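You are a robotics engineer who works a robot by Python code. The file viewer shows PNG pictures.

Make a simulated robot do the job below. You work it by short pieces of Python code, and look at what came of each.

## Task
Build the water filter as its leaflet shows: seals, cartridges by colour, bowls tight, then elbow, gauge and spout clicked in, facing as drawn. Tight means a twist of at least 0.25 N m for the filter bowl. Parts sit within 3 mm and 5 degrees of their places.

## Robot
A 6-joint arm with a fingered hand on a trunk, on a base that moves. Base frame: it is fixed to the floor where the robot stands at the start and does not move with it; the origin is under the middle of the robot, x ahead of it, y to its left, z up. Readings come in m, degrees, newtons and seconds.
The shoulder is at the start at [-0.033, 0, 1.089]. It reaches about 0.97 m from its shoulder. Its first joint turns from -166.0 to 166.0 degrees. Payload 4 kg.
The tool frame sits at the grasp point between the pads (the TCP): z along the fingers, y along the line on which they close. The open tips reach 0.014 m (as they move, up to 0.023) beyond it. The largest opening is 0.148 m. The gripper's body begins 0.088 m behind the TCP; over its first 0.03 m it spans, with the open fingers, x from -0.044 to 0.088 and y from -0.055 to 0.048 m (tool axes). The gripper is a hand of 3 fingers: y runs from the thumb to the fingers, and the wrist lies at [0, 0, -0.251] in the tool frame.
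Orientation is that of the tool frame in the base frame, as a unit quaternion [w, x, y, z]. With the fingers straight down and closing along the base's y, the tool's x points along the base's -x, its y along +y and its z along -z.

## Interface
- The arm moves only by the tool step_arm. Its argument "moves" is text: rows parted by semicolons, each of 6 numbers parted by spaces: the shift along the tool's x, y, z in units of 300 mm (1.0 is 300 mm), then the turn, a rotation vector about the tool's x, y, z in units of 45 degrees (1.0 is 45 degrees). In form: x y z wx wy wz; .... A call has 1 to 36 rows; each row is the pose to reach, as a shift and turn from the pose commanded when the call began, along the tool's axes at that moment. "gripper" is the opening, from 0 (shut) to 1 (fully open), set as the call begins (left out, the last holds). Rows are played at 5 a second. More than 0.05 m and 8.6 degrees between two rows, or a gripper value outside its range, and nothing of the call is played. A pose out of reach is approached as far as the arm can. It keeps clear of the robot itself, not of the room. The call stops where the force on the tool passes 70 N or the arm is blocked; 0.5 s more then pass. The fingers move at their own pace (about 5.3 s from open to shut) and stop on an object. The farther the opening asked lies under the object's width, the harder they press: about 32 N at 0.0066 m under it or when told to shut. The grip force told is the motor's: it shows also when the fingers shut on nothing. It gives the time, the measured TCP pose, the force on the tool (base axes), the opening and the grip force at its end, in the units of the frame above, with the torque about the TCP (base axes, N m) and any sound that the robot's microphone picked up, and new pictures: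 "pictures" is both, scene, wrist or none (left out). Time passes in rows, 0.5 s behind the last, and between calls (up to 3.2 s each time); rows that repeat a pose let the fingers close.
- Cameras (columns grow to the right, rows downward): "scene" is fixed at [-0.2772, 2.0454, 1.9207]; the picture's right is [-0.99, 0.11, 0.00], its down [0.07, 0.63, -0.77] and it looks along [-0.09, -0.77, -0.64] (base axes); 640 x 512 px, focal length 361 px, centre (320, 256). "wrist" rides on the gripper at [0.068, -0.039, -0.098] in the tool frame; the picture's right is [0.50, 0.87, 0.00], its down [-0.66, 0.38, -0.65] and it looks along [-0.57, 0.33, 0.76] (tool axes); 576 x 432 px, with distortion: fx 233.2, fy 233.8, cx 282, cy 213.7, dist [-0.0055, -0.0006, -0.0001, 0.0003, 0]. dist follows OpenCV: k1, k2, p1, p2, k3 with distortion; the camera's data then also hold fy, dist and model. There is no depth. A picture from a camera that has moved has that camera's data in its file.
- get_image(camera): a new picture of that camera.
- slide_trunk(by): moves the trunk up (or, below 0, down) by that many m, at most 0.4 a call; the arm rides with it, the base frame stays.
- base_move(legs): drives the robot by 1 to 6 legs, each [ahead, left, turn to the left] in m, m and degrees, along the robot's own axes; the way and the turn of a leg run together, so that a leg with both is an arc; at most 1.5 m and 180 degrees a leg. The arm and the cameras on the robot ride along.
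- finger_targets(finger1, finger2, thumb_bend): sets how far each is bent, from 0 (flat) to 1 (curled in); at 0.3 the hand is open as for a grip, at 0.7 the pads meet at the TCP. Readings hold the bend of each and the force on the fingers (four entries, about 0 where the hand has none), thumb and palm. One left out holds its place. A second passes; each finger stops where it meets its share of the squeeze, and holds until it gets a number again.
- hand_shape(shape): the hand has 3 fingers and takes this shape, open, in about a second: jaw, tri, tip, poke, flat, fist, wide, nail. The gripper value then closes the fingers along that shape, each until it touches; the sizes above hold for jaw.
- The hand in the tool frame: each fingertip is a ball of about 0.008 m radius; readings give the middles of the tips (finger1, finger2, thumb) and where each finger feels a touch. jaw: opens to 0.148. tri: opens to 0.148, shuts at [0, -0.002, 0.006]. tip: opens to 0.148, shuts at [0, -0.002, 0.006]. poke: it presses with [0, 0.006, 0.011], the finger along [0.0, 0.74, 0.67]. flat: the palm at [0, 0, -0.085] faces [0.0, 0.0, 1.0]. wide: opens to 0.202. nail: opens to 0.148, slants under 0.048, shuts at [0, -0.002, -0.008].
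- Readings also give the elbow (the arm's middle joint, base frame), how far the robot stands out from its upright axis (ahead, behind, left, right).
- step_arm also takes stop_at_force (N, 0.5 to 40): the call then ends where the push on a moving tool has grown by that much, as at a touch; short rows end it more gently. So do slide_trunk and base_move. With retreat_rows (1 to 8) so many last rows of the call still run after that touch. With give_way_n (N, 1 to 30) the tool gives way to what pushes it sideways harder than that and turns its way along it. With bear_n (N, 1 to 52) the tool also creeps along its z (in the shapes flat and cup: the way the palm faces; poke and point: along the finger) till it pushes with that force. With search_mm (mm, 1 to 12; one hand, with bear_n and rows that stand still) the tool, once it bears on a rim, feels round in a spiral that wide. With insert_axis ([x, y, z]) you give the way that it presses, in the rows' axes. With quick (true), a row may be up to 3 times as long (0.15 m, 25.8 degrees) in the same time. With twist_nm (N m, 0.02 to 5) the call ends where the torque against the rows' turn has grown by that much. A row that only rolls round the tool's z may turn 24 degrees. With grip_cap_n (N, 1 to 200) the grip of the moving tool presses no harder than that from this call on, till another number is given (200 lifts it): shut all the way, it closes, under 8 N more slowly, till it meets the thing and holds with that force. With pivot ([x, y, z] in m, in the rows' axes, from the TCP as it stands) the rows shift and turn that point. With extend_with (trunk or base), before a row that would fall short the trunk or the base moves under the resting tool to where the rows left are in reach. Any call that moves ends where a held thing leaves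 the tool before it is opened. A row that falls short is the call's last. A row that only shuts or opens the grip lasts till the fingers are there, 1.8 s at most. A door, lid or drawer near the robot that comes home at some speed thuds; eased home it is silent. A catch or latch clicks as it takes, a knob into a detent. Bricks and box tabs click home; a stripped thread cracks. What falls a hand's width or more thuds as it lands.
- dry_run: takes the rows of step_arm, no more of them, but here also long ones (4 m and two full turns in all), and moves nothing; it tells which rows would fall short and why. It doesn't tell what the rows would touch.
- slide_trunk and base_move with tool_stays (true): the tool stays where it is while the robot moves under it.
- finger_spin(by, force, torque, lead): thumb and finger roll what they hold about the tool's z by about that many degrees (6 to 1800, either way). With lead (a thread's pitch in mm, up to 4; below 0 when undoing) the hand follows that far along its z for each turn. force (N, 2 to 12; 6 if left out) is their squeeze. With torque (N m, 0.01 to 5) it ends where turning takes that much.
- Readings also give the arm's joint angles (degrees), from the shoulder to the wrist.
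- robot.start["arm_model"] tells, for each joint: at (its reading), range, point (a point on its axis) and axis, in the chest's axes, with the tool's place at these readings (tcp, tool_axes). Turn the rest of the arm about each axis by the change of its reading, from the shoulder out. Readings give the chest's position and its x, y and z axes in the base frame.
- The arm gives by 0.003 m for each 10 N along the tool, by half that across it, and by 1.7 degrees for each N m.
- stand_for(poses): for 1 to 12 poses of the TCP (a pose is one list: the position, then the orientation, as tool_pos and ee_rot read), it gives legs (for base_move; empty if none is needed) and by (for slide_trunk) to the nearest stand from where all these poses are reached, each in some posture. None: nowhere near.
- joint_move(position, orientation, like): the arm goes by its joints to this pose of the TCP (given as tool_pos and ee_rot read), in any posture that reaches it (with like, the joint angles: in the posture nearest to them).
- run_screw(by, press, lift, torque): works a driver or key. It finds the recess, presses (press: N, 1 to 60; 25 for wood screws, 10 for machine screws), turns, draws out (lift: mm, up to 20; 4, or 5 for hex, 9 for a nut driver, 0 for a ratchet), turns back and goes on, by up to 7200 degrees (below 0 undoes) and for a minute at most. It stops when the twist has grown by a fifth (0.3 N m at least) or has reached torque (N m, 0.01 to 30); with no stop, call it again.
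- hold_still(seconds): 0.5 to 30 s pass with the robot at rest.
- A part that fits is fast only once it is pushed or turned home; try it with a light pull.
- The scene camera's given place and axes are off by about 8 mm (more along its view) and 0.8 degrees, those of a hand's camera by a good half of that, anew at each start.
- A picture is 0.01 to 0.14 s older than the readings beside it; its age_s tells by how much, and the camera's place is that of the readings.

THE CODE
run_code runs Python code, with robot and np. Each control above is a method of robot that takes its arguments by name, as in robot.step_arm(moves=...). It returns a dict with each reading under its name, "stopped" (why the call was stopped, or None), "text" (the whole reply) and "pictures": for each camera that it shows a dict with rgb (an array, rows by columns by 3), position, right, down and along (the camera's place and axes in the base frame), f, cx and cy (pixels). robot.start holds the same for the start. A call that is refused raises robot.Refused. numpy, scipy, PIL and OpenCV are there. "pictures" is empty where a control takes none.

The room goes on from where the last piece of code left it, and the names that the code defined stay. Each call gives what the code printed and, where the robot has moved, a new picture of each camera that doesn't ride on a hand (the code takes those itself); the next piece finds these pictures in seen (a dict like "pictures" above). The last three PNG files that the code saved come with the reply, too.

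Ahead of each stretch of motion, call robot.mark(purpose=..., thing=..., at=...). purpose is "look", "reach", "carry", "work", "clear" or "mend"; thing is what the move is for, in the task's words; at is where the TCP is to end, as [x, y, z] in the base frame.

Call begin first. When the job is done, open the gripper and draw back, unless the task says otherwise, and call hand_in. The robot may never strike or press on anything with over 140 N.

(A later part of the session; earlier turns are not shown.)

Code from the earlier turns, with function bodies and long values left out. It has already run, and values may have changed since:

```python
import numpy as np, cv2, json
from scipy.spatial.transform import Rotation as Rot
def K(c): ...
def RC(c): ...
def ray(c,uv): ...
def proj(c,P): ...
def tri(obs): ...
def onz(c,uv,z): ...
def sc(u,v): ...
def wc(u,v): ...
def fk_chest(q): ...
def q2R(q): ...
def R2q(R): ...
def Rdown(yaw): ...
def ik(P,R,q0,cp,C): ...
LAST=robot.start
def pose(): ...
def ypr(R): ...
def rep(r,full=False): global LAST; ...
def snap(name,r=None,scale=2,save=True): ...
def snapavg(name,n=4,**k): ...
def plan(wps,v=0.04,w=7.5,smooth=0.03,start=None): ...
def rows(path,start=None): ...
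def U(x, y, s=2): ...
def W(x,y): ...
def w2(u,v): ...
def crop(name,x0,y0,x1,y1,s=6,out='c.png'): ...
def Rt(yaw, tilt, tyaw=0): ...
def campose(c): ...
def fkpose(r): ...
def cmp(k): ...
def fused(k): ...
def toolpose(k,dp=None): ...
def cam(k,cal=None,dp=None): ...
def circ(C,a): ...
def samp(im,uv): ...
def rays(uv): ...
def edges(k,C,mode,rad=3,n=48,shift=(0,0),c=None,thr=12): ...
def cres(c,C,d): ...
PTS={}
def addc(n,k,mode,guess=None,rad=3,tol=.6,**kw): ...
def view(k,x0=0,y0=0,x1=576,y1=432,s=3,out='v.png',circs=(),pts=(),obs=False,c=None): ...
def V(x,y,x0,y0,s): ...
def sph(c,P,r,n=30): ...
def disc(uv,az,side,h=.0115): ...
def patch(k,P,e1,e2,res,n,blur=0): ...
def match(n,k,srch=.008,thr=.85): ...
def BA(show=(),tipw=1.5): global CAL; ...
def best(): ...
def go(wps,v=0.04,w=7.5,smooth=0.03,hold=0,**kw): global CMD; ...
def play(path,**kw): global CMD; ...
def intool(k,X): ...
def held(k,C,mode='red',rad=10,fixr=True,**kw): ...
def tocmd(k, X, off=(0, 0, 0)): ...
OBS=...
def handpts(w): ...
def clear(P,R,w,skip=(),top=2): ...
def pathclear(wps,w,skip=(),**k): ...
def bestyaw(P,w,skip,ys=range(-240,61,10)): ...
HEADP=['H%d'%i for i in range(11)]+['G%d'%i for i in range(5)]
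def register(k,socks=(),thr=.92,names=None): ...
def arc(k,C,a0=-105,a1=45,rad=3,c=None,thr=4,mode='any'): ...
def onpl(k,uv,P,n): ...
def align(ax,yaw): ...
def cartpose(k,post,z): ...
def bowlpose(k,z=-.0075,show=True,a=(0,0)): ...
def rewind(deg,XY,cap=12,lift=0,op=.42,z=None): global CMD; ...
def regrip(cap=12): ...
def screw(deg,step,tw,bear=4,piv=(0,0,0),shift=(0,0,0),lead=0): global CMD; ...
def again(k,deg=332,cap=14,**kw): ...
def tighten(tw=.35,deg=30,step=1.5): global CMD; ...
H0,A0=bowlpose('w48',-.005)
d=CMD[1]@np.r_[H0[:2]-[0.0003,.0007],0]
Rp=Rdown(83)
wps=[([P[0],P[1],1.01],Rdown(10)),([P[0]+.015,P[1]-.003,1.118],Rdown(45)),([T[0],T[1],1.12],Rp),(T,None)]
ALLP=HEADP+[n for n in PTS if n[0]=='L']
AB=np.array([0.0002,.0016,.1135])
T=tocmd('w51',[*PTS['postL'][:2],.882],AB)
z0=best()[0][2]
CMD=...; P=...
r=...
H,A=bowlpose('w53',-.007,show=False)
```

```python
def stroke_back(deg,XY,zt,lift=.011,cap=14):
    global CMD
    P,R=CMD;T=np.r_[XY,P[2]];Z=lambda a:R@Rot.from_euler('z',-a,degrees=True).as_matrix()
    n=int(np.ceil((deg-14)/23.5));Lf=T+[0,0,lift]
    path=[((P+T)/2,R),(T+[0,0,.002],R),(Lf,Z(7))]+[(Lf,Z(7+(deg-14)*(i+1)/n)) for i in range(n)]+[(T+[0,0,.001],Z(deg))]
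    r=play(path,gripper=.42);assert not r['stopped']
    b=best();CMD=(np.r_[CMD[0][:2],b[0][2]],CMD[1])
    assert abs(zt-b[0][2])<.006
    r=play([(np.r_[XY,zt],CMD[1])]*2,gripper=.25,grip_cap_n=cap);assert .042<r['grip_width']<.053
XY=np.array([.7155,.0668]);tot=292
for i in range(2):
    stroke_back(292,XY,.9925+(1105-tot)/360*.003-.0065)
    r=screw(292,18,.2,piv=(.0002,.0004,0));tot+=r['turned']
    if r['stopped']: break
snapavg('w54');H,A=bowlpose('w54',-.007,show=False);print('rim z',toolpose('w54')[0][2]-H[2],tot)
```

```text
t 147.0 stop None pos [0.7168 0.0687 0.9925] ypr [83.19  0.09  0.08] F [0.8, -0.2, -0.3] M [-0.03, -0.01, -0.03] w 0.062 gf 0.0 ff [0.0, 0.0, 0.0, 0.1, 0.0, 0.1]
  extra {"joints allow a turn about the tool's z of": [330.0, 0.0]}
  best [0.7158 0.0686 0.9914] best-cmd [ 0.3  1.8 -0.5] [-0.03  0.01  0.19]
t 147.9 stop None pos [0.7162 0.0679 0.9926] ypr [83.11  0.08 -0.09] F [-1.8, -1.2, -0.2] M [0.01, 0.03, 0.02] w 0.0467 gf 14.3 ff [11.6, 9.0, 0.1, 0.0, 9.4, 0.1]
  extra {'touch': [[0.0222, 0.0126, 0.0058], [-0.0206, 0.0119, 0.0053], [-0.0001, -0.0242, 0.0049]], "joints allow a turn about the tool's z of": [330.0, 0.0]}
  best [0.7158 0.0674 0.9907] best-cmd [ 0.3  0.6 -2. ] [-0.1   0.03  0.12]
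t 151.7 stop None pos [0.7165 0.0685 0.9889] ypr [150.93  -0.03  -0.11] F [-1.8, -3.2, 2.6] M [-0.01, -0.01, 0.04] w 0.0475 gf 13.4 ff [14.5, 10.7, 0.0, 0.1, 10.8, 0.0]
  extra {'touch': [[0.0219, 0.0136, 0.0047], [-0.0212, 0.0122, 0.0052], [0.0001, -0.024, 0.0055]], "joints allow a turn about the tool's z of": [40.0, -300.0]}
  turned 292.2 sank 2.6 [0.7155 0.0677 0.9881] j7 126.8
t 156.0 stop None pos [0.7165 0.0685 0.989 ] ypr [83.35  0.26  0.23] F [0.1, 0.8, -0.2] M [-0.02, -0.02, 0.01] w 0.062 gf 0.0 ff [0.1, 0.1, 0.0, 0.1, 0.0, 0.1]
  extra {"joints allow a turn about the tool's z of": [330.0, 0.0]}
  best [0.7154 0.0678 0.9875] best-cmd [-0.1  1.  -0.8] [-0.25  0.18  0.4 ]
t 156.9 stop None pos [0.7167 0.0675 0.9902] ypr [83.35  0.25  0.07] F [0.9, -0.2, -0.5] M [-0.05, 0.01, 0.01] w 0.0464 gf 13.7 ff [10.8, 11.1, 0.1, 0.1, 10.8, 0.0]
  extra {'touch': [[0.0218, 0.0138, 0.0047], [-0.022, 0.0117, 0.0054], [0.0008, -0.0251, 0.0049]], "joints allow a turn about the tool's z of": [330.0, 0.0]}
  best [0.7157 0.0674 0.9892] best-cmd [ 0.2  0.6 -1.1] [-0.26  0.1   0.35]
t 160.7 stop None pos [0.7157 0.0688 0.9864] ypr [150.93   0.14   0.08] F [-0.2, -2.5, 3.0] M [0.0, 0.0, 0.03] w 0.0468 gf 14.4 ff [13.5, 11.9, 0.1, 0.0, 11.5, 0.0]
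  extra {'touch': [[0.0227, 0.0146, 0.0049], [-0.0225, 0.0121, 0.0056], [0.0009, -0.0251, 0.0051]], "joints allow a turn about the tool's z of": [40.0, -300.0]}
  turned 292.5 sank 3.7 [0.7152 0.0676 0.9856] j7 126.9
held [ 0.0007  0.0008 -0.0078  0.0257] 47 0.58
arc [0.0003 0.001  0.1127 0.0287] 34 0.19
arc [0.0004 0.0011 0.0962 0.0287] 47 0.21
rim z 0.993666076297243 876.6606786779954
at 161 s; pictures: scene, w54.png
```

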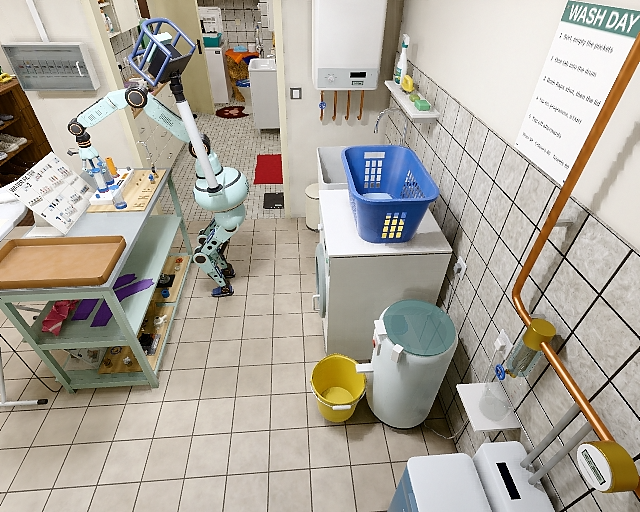

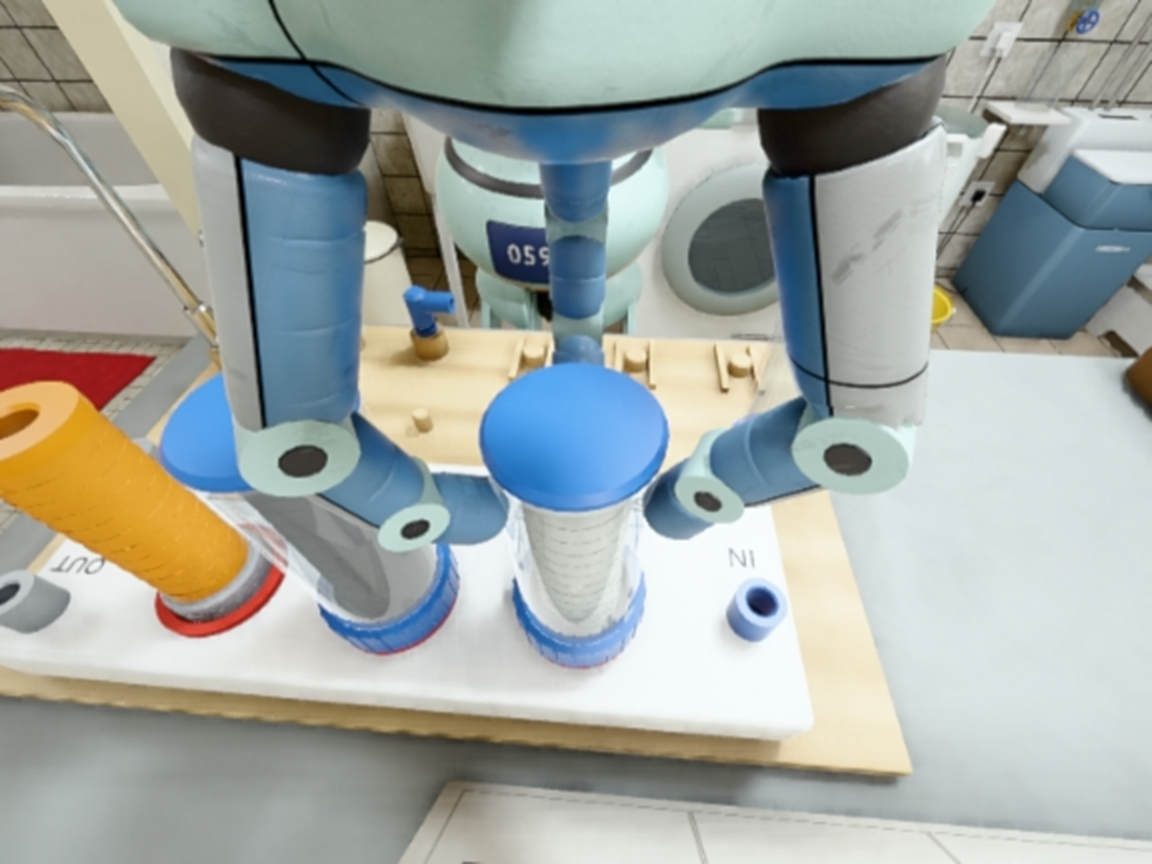

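```python
stroke_back(275,XY,.9885)
r=screw(315,10,.2,piv=(.0002,.0004,0));tot+=r['turned'];print(tot)
if r['stopped']:
    r=tighten(max(.15,.42-max(r['moment'][2],0)));print(r['text'][-300:])
snapavg('w55');H,A=bowlpose('w55',-.007,show=False);print('rim z',toolpose('w55')[0][2]-H[2],tot,clear(*best(),.047,('white',)))
```

```text
t 164.9 stop None pos [0.717  0.0674 0.9863] ypr [66.24  0.16  0.38] F [0.3, 0.0, 0.3] M [0.01, -0.01, -0.03] w 0.0635 gf 0.2 ff [0.0, 0.0, 0.1, 0.1, 0.1, 0.1]
  extra {"joints allow a turn about the tool's z of": [320.0, -20.0]}
  best [0.7158 0.068  0.9853] best-cmd [ 0.3  1.2 -0.4] [-0.06  0.37  0.3 ]
t 165.8 stop None pos [0.7174 0.0683 0.9891] ypr [66.01  0.19  0.12] F [0.2, -0.4, -0.2] M [-0.02, -0.02, -0.02] w 0.0477 gf 14.3 ff [10.2, 9.7, 0.1, 0.1, 10.3, 0.0]
  extra {'touch': [[0.0217, 0.0128, 0.0051], [-0.0209, 0.0113, 0.0046], [0.0003, -0.0248, 0.005]], "joints allow a turn about the tool's z of": [320.0, -20.0]}
  best [0.7157 0.0682 0.9875] best-cmd [ 0.2  1.4 -1. ] [-0.13  0.26  0.08]
t 171.2 stop stopped in row 25: the torque grew by the amount asked; the commanded pose is now the measured one pos [0.7158 0.0662 0.9862] ypr [-160.42    0.07    0.25] F [0.0, -1.0, 0.1] M [0.0, 0.01, 0.13] w 0.0488 gf 13.7 ff [11.5, 11.1, 0.0, 0.0, 12.4, 0.0]
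  extra {'touch': [[0.0218, 0.0113, 0.0054], [-0.0205, 0.0121, 0.0049], [0.0009, -0.0247, 0.0038]], "joints allow a turn about the tool's z of": [90.0, -250.0], 'stopped in row 25': 'the torque grew by the amount asked; the commanded pose is now the measured one'}
  turned 226.5 sank 2.3 [0.7148 0.0663 0.9853] j7 78.2
1103.1166379466488
t 172.4 stop stopped in row 4: the torque grew by the amount asked; the commanded pose is now the measured one pos [0.716  0.0663 0.9868] ypr [-163.45   -0.05    0.34] F [0.5, -1.4, 0.4] M [-0.01, -0.05, 0.46] w 0.0483 gf 24.5 ff [22.6, 20.3, 0.0, 0.0, 24.0, 0.0]
  extra {'touch': [[0.0226, 0.0112, 0.0049], [-0.0201, 0.0134, 0.0043], [0.0002, -0.0245, 0.0056]], "joints allow a turn about the tool's z of": [90.0, -250.0], 'stopped in row 4': 'the torque grew by the amount asked; the commanded pose is now the measured one'}
turned 3.1
eading: [0.1823, -0.0003, 0.4]
stands out: [0.615, 0.297, 0.357, 0.26]
chest position: [0.1166, -0.0004, 1.0926]
chest axes: [[0.9871, 0.0016, -0.1602], [-0.0016, 1.0, 0.0001], [0.1602, 0.0001, 0.9871]]
stopped in row 4: the torque grew by the amount asked; the commanded pose is now the measured one
held [ 0.0016  0.0003 -0.0071  0.0257] 48 0.41
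arc [0.0013 0.0001 0.1134 0.0287] 36 0.26
arc [0.0011 0.     0.0969 0.0287] 48 0.23
rim z 0.9925067454264753 1103.1166379466488 [(24.7, 'bowlM'), (75.3, 'postL')]
at 172 s; pictures: scene, w55.png
```

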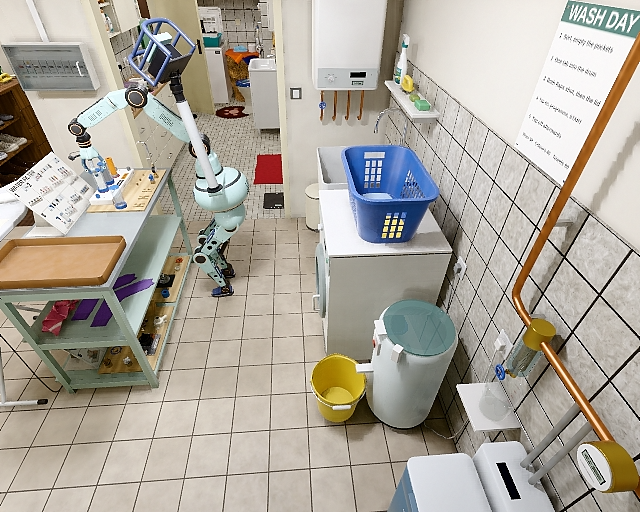

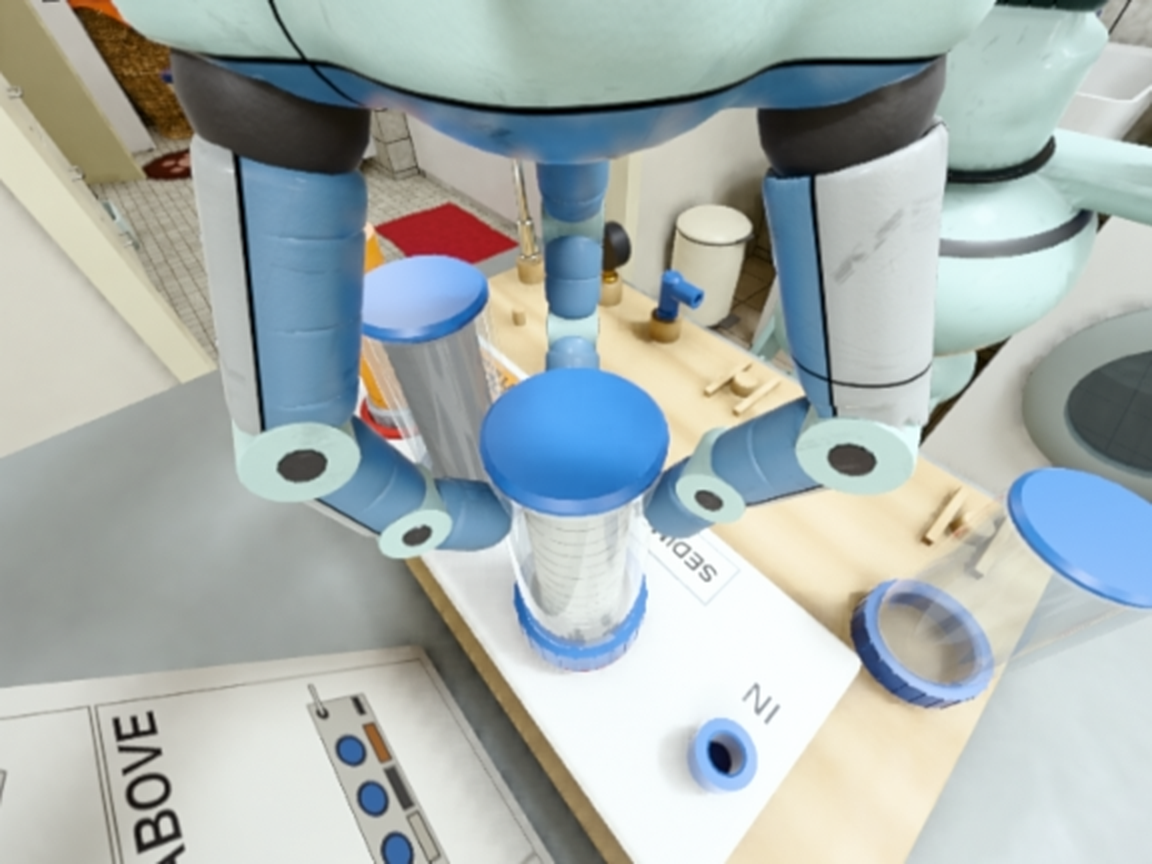

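```python
OBS['bowlL']=(*PTS['postL'][:2],.026,.87,.995);del OBS['white']
robot.mark(purpose='clear',thing='filter bowl',at=list(CMD[0]+[0,0,.04]))
r=play([(CMD[0],CMD[1]),(CMD[0]+[0,0,.001],CMD[1])],gripper=.46);CMD=best()
Rg=Rdown(-75);G=np.r_[.5973,.1911,0.9445];P=CMD[0]
wps=[([P[0],P[1],1.03],Rdown(-156)),([G[0]+.015,G[1]-.015,1.018],Rdown(-88)),(G+[0,0,.035],Rg)]
print(pathclear(wps,.068,('bowlL',)),clear(G,Rg,.068,('bowl3',)))
robot.mark(purpose='reach',thing='filter bowl',at=list(G))
path=plan(wps,w=8.2,smooth=.02,start=CMD);path+=plan([(G,None)],v=.015,start=path[-1]);play(path);snapavg('w56')
H0,A0=bowlpose('w56',-.005)
```

```text
t 173.9 stop None pos [0.7155 0.0652 0.9877] ypr [-164.13    0.07    0.36] F [0.6, 0.1, -0.6] M [0.03, 0.02, 0.04] w 0.068 gf 0.0 ff [0.0, 0.1, 0.0, 0.1, 0.0, 0.1]
  extra {"joints allow a turn about the tool's z of": [90.0, -250.0]}
  best [0.7145 0.066  0.9861] best-cmd [-0.  -0.1 -0.3] [ 0.05 -0.05 -0.72]
(16.7, 'bowl3') [(70.8, 'bowlL'), (87.4, 'sockIn')]
t 177.5 stop None pos [0.5975 0.1918 0.9461] ypr [-74.56  -0.14  -0.18] F [-0.2, 0.3, -0.2] M [-0.03, 0.0, -0.04] w 0.068 gf 0.0 ff [0.0, 0.1, 0.1, 0.1, 0.0, 0.0]
  extra {"joints allow a turn about the tool's z of": [160.0, -180.0]}
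  best [0.597  0.1919 0.9445] best-cmd [-0.3  0.8  0. ] [-0.12  0.11  0.44]
held [-0.0005 -0.0003 -0.0055  0.0257] 48 0.42
arc [-0.0005  0.0001  0.115   0.0287] 34 0.25
arc [-0.0004 -0.0001  0.0985  0.0287] 49 0.31
at 178 s; pictures: scene, w56.png, v.png
```

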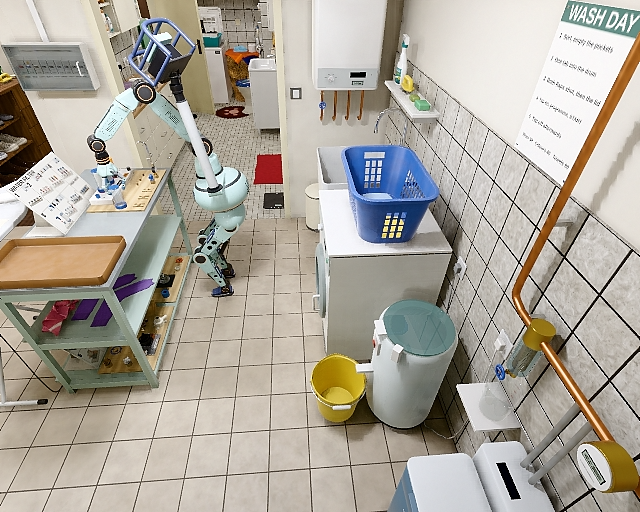

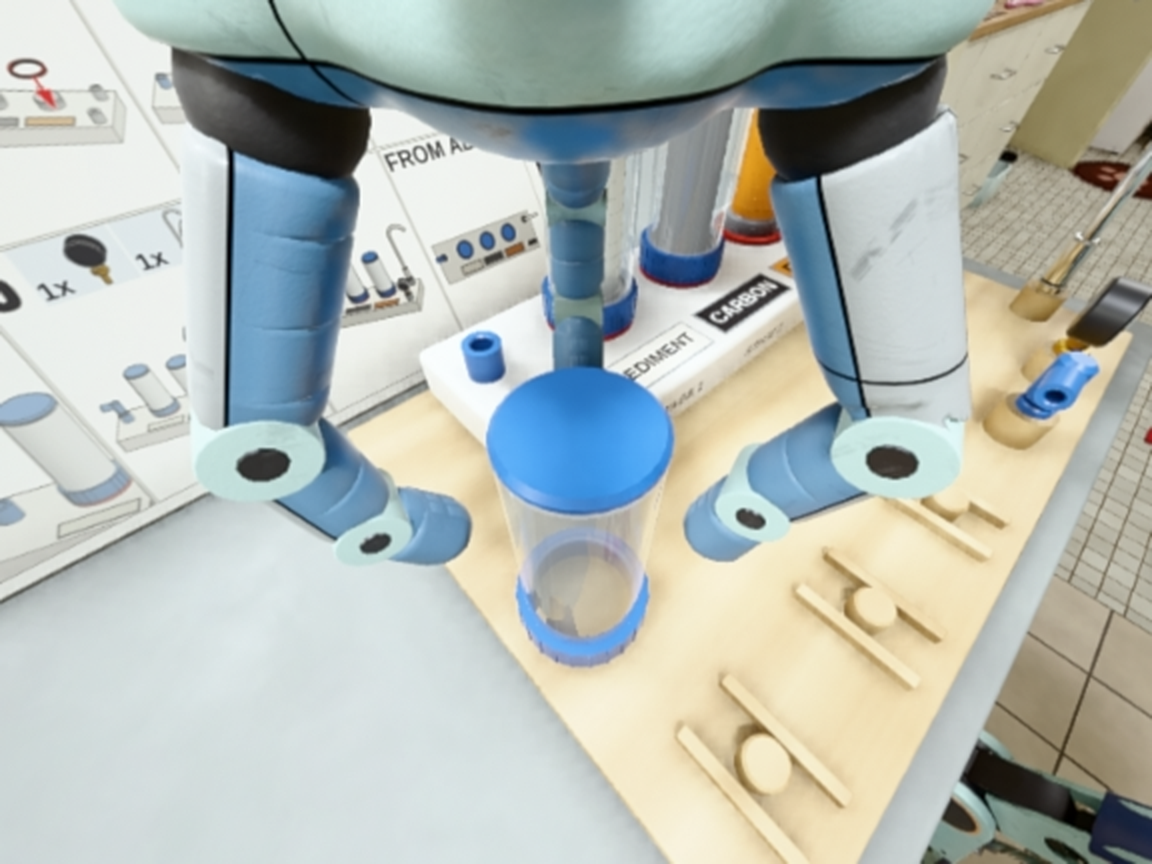

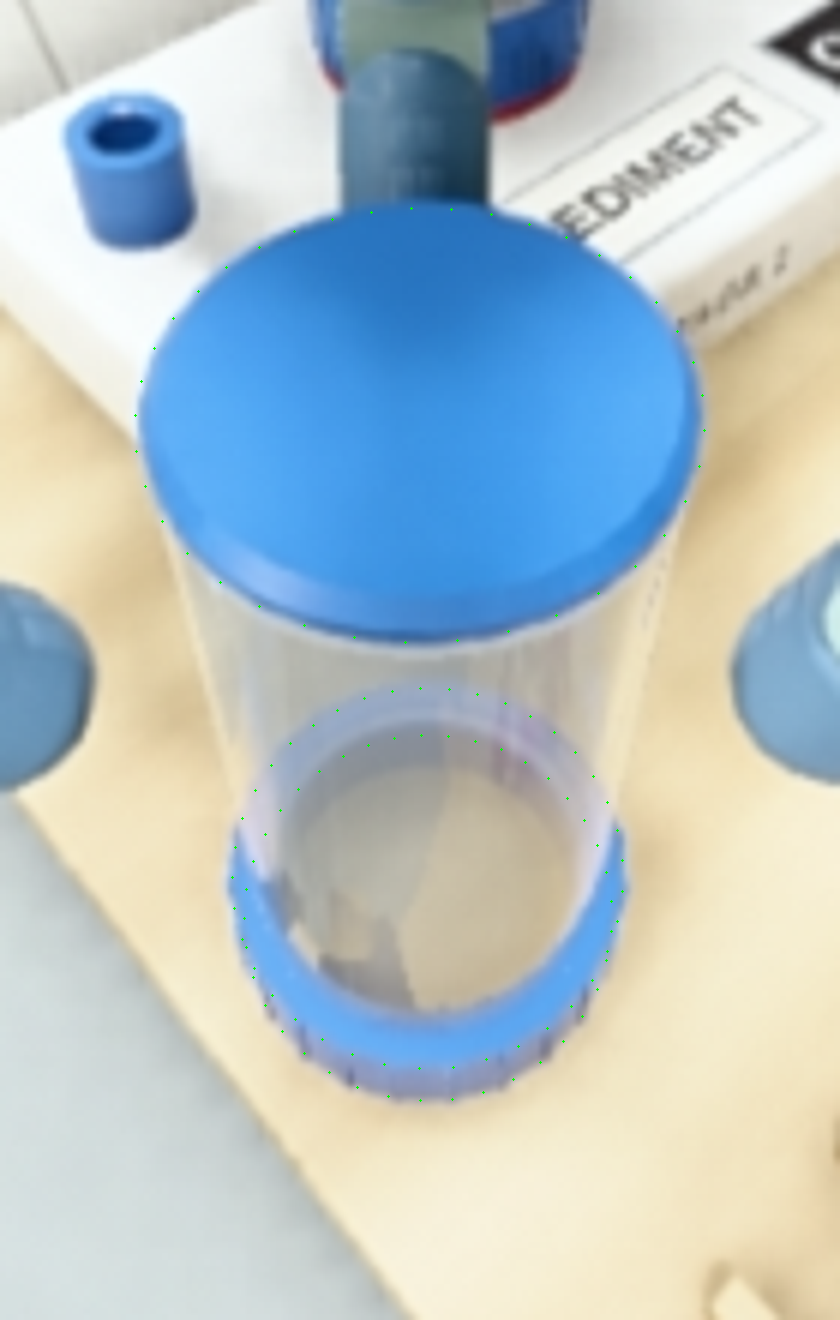

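```python
d=CMD[1]@np.r_[H0[:2]-[0.0003,.0007],0]
r=play([(CMD[0]+d,CMD[1])]*4,gripper=0.25,grip_cap_n=20);snapavg('w57',save=False);H,A=bowlpose('w57',-.0065,show=False)
assert .043<r['grip_width']<.052
del OBS['bowl3']
Rp=Rdown(64);T=np.r_[PTS['postR'][:2]-[.0015,0],.993]-Rp@np.array([0,.001,H[2]+.1205]);P=CMD[0]
robot.mark(purpose='carry',thing='filter bowl',at=[T[0],T[1],.995])
wps=[([P[0],P[1],1.005],Rdown(-67)),([.615,.0,1.11],Rdown(10)),([T[0],T[1],1.122],Rp),(T,None)]
print(pathclear(wps,.05),robot.dry_run(moves=rows(plan(wps,start=CMD),CMD))['text'])
go(wps,v=.035,w=8.2,smooth=.02);snapavg('w58',scale=2);print(LAST['joint angles'])
register('w58',('sockOut','sockBar'),names=ALLP,thr=.9);H,A=bowlpose('w58',-.007);print('cart',intool('w58',[*PTS['postR'][:2],.982]))
```

```text
t 178.6 stop None pos [0.597  0.1905 0.9459] ypr [-74.56  -0.07  -0.09] F [0.7, -0.7, 0.2] M [0.0, 0.0, 0.0] w 0.0477 gf 20.0 ff [16.6, 16.5, 0.0, 0.0, 16.4, 0.1]
  extra {'mean force': [-0.09, 0.27, -0.01], 'touch': [[0.0219, 0.0114, 0.0052], [-0.0211, 0.0125, 0.0056], [-0.0013, -0.025, 0.0049]], "joints allow a turn about the tool's z of": [160.0, -180.0]}
  best [0.596  0.1905 0.944 ] best-cmd [-0.6  0.4 -0.5] [-0.1   0.13  0.39]
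held [ 0.0003  0.0005 -0.0069  0.0257] 48 0.49
arc [-0.      0.002   0.1136  0.0287] 33 0.24
arc [0.0001 0.0018 0.0971 0.0287] 49 0.29
(68.5, 'bowlL') every row is in reach
fingertips at the last pose, as now bent (base frame): [[0.684, -0.125, 1.102], [0.707, -0.078, 1.102], [0.735, -0.121, 1.102]]
t 183.1 stop None pos [ 0.709  -0.1086  1.1076] ypr [64.17 -0.06  0.1 ] F [-0.2, 0.0, -0.5] M [-0.01, -0.01, 0.0] w 0.0472 gf 20.0 ff [16.8, 16.5, 0.0, 0.0, 17.9, 0.0]
  extra {'touch': [[0.0216, 0.0113, 0.0046], [-0.0205, 0.0125, 0.0059], [-0.0009, -0.0252, 0.0039]], "joints allow a turn about the tool's z of": [330.0, 0.0]}
  best [ 0.7086 -0.1085  1.1061] best-cmd [ 0.4  0.7 -0.5] [0.13 0.06 0.2 ]
[12.1, 22.3, 0.0, 70.0, 2.1, 78.8, -166.5]
{'H7': 0.97, 'H8': 0.99, 'L5': 0.91, 'L11': 0.91}
sockOut w58 48 [ 0.7248 -0.1888  0.8858  0.0047] rms 0.09 med 116.5
sockBar w58 48 [ 0.6454 -0.1852  0.8858  0.0041] rms 0.11 med 102.8
w58 dp [ 1.6 -0.2  0.3] [-0.   -0.03 -0.01] res [-0.1 -0.4  0.3 -0.2 -0.1  0.  -0.   0.1]
held [ 0.0002  0.0001 -0.0071  0.0257] 47 0.53
arc [0.0006 0.0017 0.1134 0.0287] 33 0.3
arc [0.0002 0.0015 0.0969 0.0287] 44 0.2
cart [0.0012 0.001  0.1248]
at 183 s; pictures: scene, w58.png, v.png
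```

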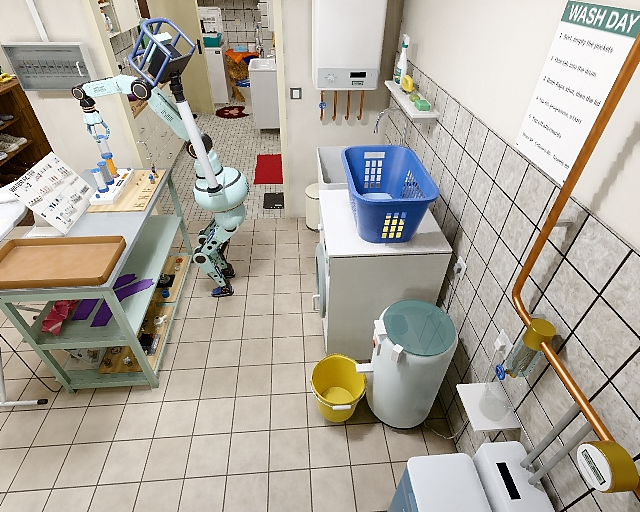

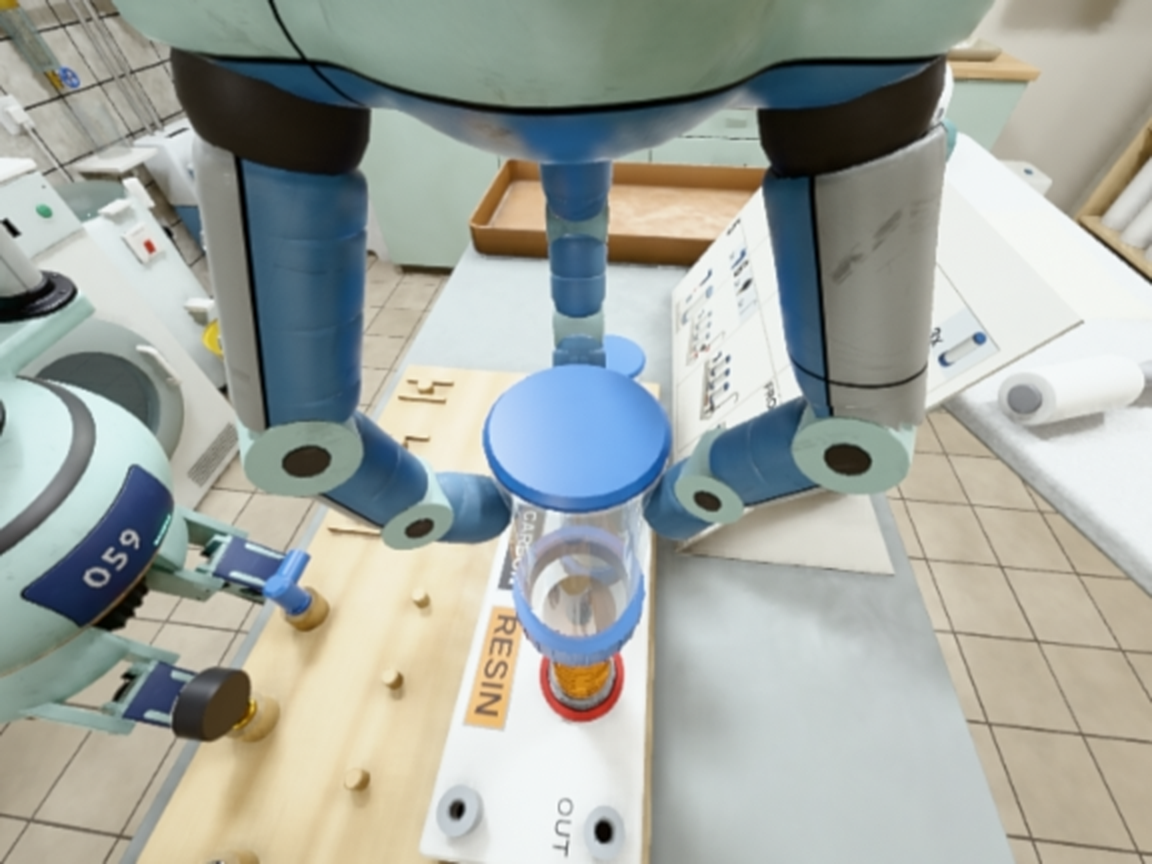

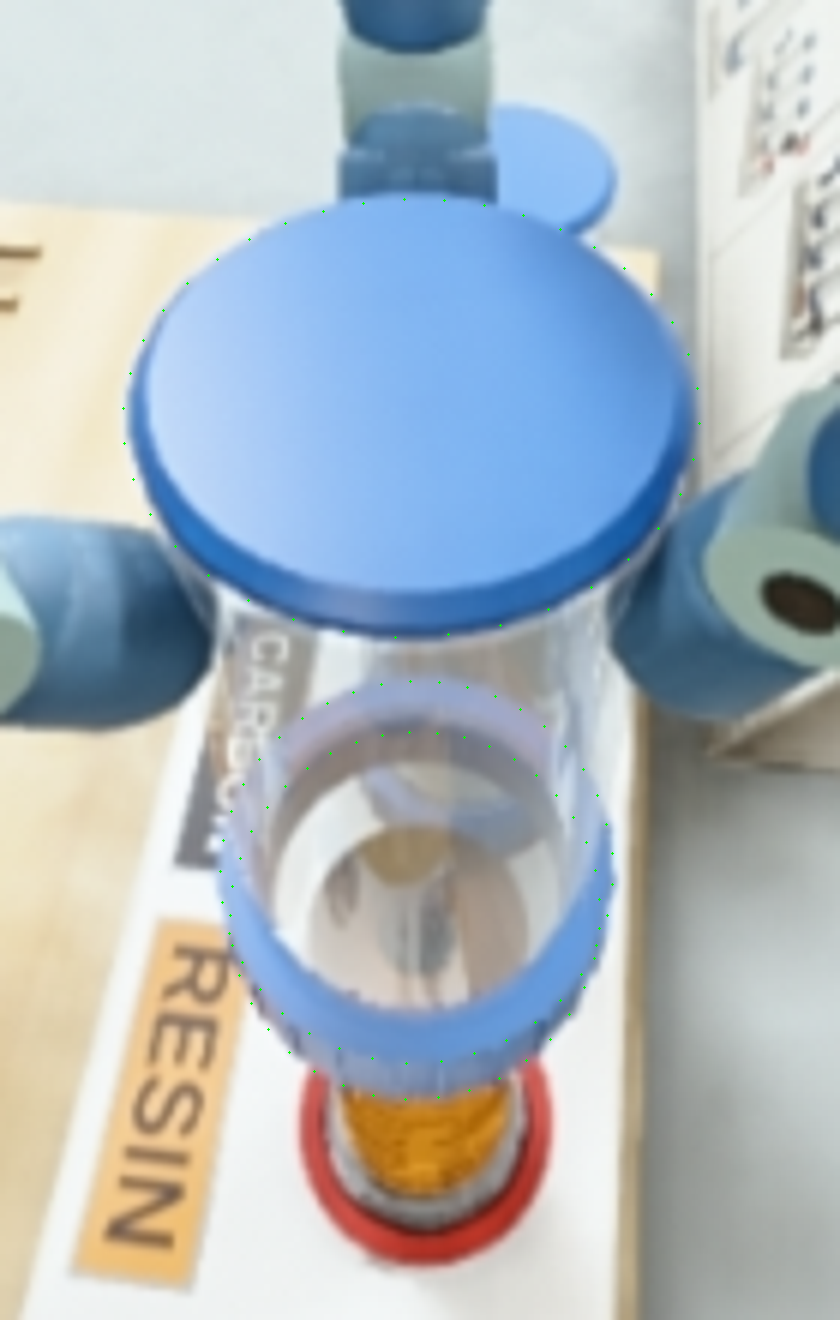

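```python
AB=np.array([0.0002,.0017,.1135])
T=tocmd('w58',[*PTS['postR'][:2],.887],AB);print(T-CMD[0])
r=go([([T[0],T[1],CMD[0][2]-.008],None),(T,None)],v=.016,smooth=0.004);snapavg('w59')
register('w59',('sockOut','sockBar'),thr=.9);H,A=bowlpose('w59',-.007);print('boss',intool('w59',[*PTS['postR'][:2],.882]))
T=tocmd('w59',[*PTS['postR'][:2],.882],AB);print(T-CMD[0]);z0=best()[0][2]
if np.linalg.norm((T-CMD[0])[:2])<.002:
    Rk=CMD[1]
    r=go([(T+[0,0,.001],None),(T-[0,0,.008],None)],v=.003,smooth=0,stop_at_force=5);snapavg('w60');print('sank',z0-best()[0][2])
    CMD=(np.r_[T[:2],CMD[0][2]],Rk)
    register('w60',('sockOut','sockBar'),thr=.9);P,R=toolpose('w60');print('bottom',P+R@AB)
```

```text
[ 0.0001 -0.0012 -0.1063]
t 185.0 stop None pos [ 0.71   -0.11    1.0011] ypr [64.17 -0.06  0.1 ] F [-0.3, -0.9, -0.5] M [0.0, -0.03, 0.02] w 0.0471 gf 20.2 ff [16.8, 16.6, 0.1, 0.1, 18.0, 0.1]
  extra {'touch': [[0.0223, 0.0114, 0.0051], [-0.0213, 0.0127, 0.0048], [-0.0011, -0.025, 0.0048]], "joints allow a turn about the tool's z of": [340.0, 0.0]}
  best [ 0.7089 -0.1096  1.0004] best-cmd [0.6 0.9 0. ] [0.11 0.07 0.21]
{'H7': 0.94, 'H8': 0.98}
sockOut w59 48 [ 0.7254 -0.1891  0.8858  0.0045] rms 0.17 med 102.4
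sockBar w59 46 [ 0.6467 -0.1853  0.8858  0.0042] rms 0.18 med 98.3
w59 dp [1.  0.1 1.8] [-0.02 -0.02  0.03] res [-0.2 -0.9  0.2 -0.5]
held [ 0.0005 -0.0003 -0.0077  0.0257] 46 0.4
arc [0.0007 0.0012 0.1128 0.0287] 35 0.23
arc [0.0002 0.0014 0.0963 0.0287] 49 0.21
boss [-0.0001  0.0008  0.1201]
[ 0.001  -0.0002 -0.0066]
t 186.4 stop stopped in row 4: the force on the tool changed by as much as was asked; the commanded pose now lies on the row's line, as far along as the tool got pos [ 0.7083 -0.1077  0.9959] ypr [64.17 -0.06  0.1 ] F [-1.9, 0.9, 1.3] M [0.0, -0.01, -0.03] w 0.0471 gf 19.8 ff [17.8, 17.1, 0.1, 0.0, 16.7, 0.1]
  extra {'touch': [[0.0226, 0.0114, 0.0041], [-0.0218, 0.013, 0.0045], [-0.0007, -0.0245, 0.0049]], "joints allow a turn about the tool's z of": [340.0, 0.0], 'stopped in row 4': "the force on the tool changed by as much as was asked; the commanded pose now lies on the row's line, as far along as the tool got"}
  best [ 0.708  -0.109   0.9942] best-cmd [0. 0. 0.] [0. 0. 0.]
sank 0.006126238125576888
{'H7': 0.93, 'H8': 0.98}
sockOut w60 48 [ 0.7248 -0.1891  0.8858  0.0045] rms 0.14 med 99.6
sockBar w60 48 [ 0.6459 -0.1854  0.8858  0.0041] rms 0.17 med 98.6
w60 dp [1.6 0.1 1.4] [-0.02 -0.02  0.05] res [-0.2 -0.9  0.2 -0.6]
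bottom [ 0.708  -0.1083  0.8822]
at 186 s; pictures: scene, w59.png, v.png, w60.png
```

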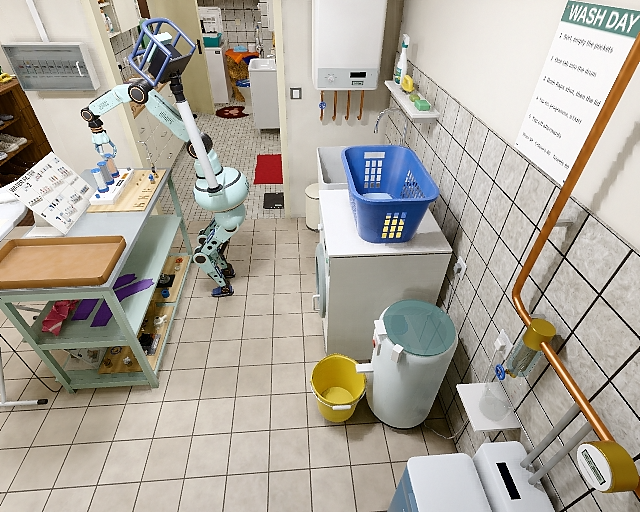

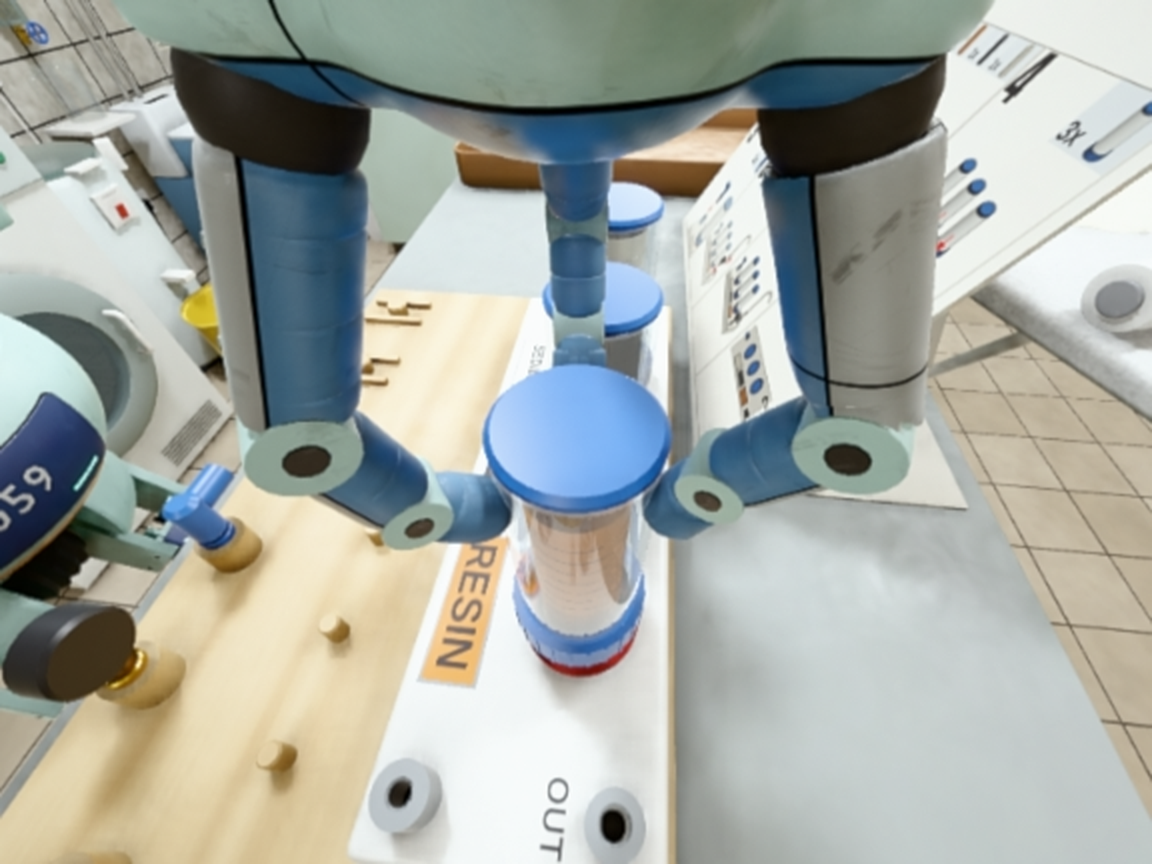

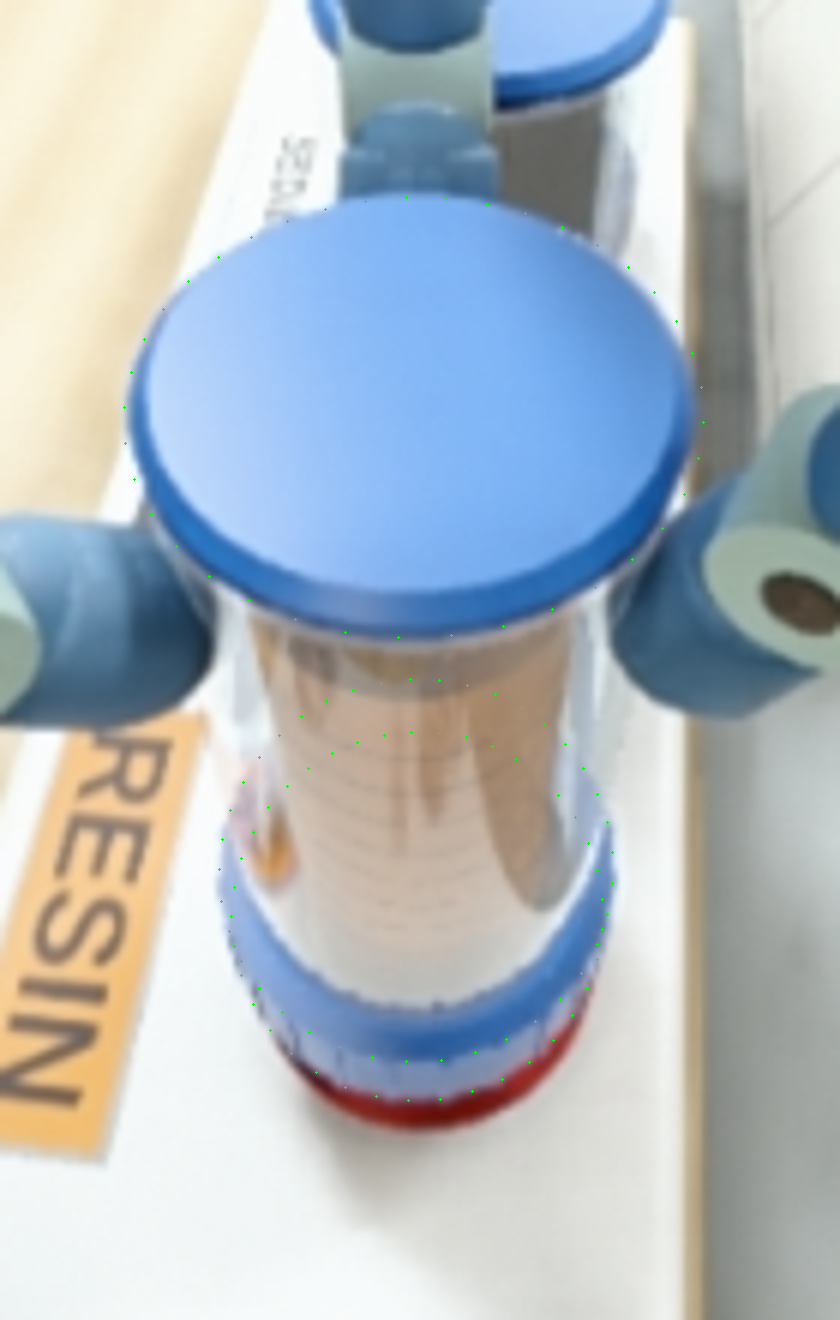

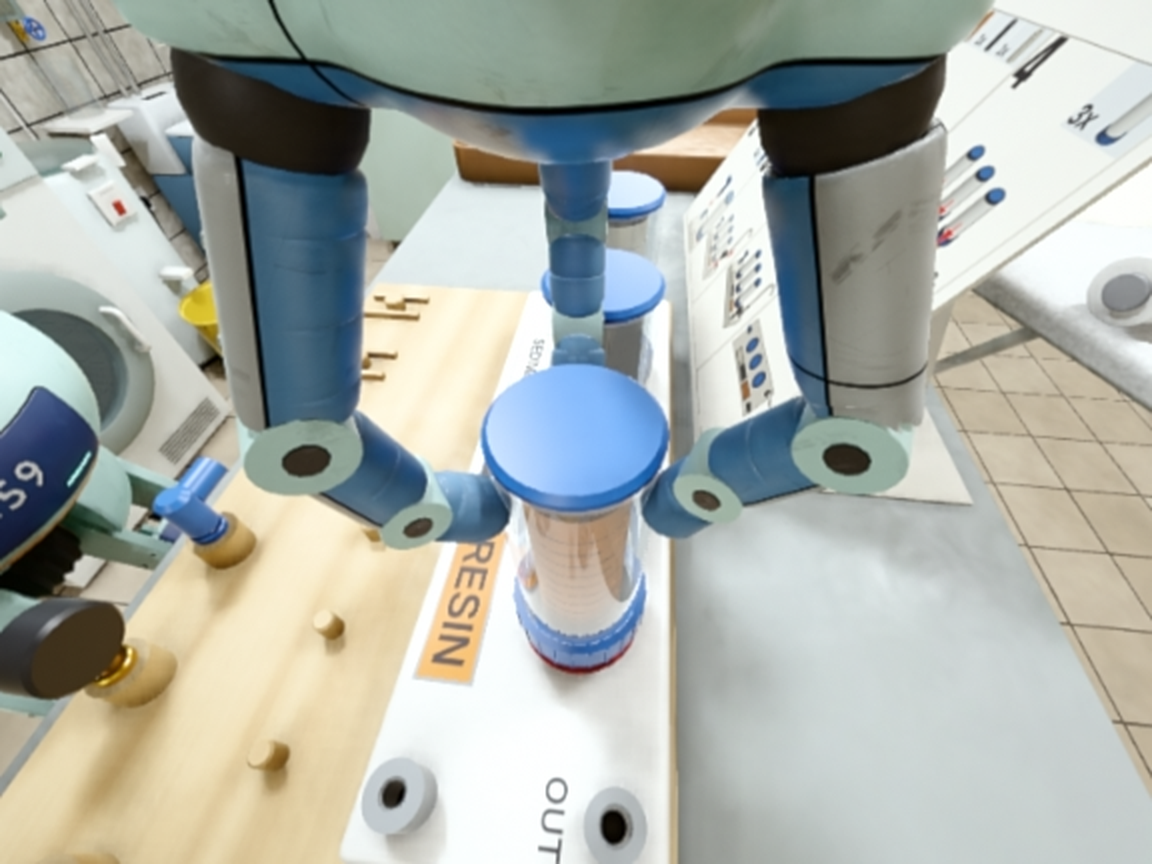

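```python
robot.mark(purpose='work',thing='filter bowl',at=list(CMD[0]-[0,0,.009]))
pv=np.array([.0003,.0008,0]);XY=(CMD[0]+CMD[1]@pv)[:2]+[-.0003,0]
r=screw(324,14,.2,bear=5,piv=tuple(pv),shift=(-.0003,0,0));tot=r['turned']
assert not r['stopped'] and best()[0][2]<.9932
for i in range(2):
    stroke_back(285,XY,.9925+(1105-tot)/360*.003-.006)
    r=screw(285,18,.2,piv=(.0002,.0004,0));tot+=r['turned']
    if r['stopped']: break
snapavg('w61');H,A=bowlpose('w61',-.007,show=False);print('rim z',toolpose('w61')[0][2]-H[2],tot)
```

```text
t 191.6 stop None pos [ 0.7089 -0.1094  0.9931] ypr [99.98 -0.16 -0.01] F [-2.6, 1.2, 2.3] M [0.0, 0.02, 0.03] w 0.0473 gf 20.3 ff [17.9, 18.3, 0.0, 0.0, 18.1, 0.1]
  extra {'touch': [[0.0224, 0.0129, 0.0041], [-0.0225, 0.0137, 0.005], [-0.0006, -0.0252, 0.0051]], "joints allow a turn about the tool's z of": [10.0, -330.0]}
  turned 324.1 sank 2.4 [ 0.7083 -0.1096  0.9919] j7 157.4
t 196.3 stop None pos [ 0.7085 -0.1081  0.9917] ypr [25.18  0.09  0.14] F [-0.4, -0.3, 0.4] M [-0.02, 0.0, -0.02] w 0.0628 gf 0.1 ff [0.1, 0.0, 0.0, 0.0, 0.0, 0.1]
  extra {"joints allow a turn about the tool's z of": [300.0, -40.0]}
  best [ 0.7077 -0.1089  0.9905] best-cmd [-0.4  1.7 -1.7] [0.14 0.15 0.12]
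t 197.2 stop None pos [ 0.7087 -0.1094  0.9935] ypr [24.96 -0.05  0.22] F [0.3, 1.1, 0.7] M [-0.01, -0.01, 0.03] w 0.0467 gf 13.6 ff [8.6, 9.4, 0.1, 0.1, 8.7, 0.0]
  extra {'touch': [[0.022, 0.0124, 0.0045], [-0.022, 0.0117, 0.0046], [0.0021, -0.0241, 0.0052]], "joints allow a turn about the tool's z of": [300.0, -40.0]}
  best [ 0.708  -0.11    0.9921] best-cmd [-0.1  0.6 -0.9] [ 0.2   0.06 -0.04]
t 200.8 stop None pos [ 0.7102 -0.1092  0.991 ] ypr [99.98  0.1  -0.24] F [1.2, 0.2, 2.7] M [0.01, 0.01, 0.03] w 0.047 gf 14.2 ff [11.3, 12.6, 0.0, 0.1, 13.1, 0.1]
  extra {'touch': [[0.0221, 0.0134, 0.0056], [-0.0217, 0.0121, 0.0044], [0.001, -0.0247, 0.0056]], "joints allow a turn about the tool's z of": [10.0, -330.0]}
  turned 284.9 sank 2.7 [ 0.7086 -0.1088  0.9894] j7 157.6
t 205.1 stop None pos [ 0.7086 -0.11    0.9895] ypr [25.29  0.14 -0.09] F [-0.8, -0.2, -0.1] M [0.01, 0.02, 0.03] w 0.063 gf 0.0 ff [0.0, 0.0, 0.0, 0.1, 0.1, 0.1]
  extra {"joints allow a turn about the tool's z of": [300.0, -40.0]}
  best [ 0.7077 -0.1102  0.9884] best-cmd [-0.4  0.4 -1.2] [-0.06  0.09  0.22]
t 206.0 stop None pos [ 0.7086 -0.11    0.9921] ypr [24.96  0.14 -0.09] F [-1.4, -0.1, 0.0] M [-0.01, 0.0, -0.01] w 0.046 gf 13.8 ff [8.6, 7.8, 0.1, 0.1, 7.4, 0.1]
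  extra {'touch': [[0.0216, 0.0118, 0.0058], [-0.0213, 0.0123, 0.0046], [-0.0004, -0.0243, 0.0061]], "joints allow a turn about the tool's z of": [300.0, -40.0]}
  best [ 0.7077 -0.1103  0.9902] best-cmd [-0.4  0.3 -0.4] [-0.11  0.11 -0.02]
t 210.0 stop None pos [ 0.7087 -0.1084  0.9876] ypr [99.82  0.01 -0.16] F [3.1, 0.1, 2.3] M [-0.01, -0.06, 0.03] w 0.0454 gf 14.0 ff [12.4, 12.4, 0.0, 0.0, 12.9, 0.0]
  extra {'touch': [[0.0218, 0.0116, 0.0051], [-0.0218, 0.0131, 0.0054], [-0.0009, -0.0233, 0.0051]], "joints allow a turn about the tool's z of": [10.0, -330.0]}
  turned 285.1 sank 3.1 [ 0.7083 -0.1087  0.9872] j7 157.5
held [-0.0002  0.0008 -0.0069  0.0257] 46 0.3
arc [-0.0004  0.001   0.1136  0.0287] 37 0.19
arc [-0.0004  0.001   0.0971  0.0287] 46 0.22
rim z 0.9940361822022549 894.1540445391346
at 210 s; pictures: scene, w61.png
```

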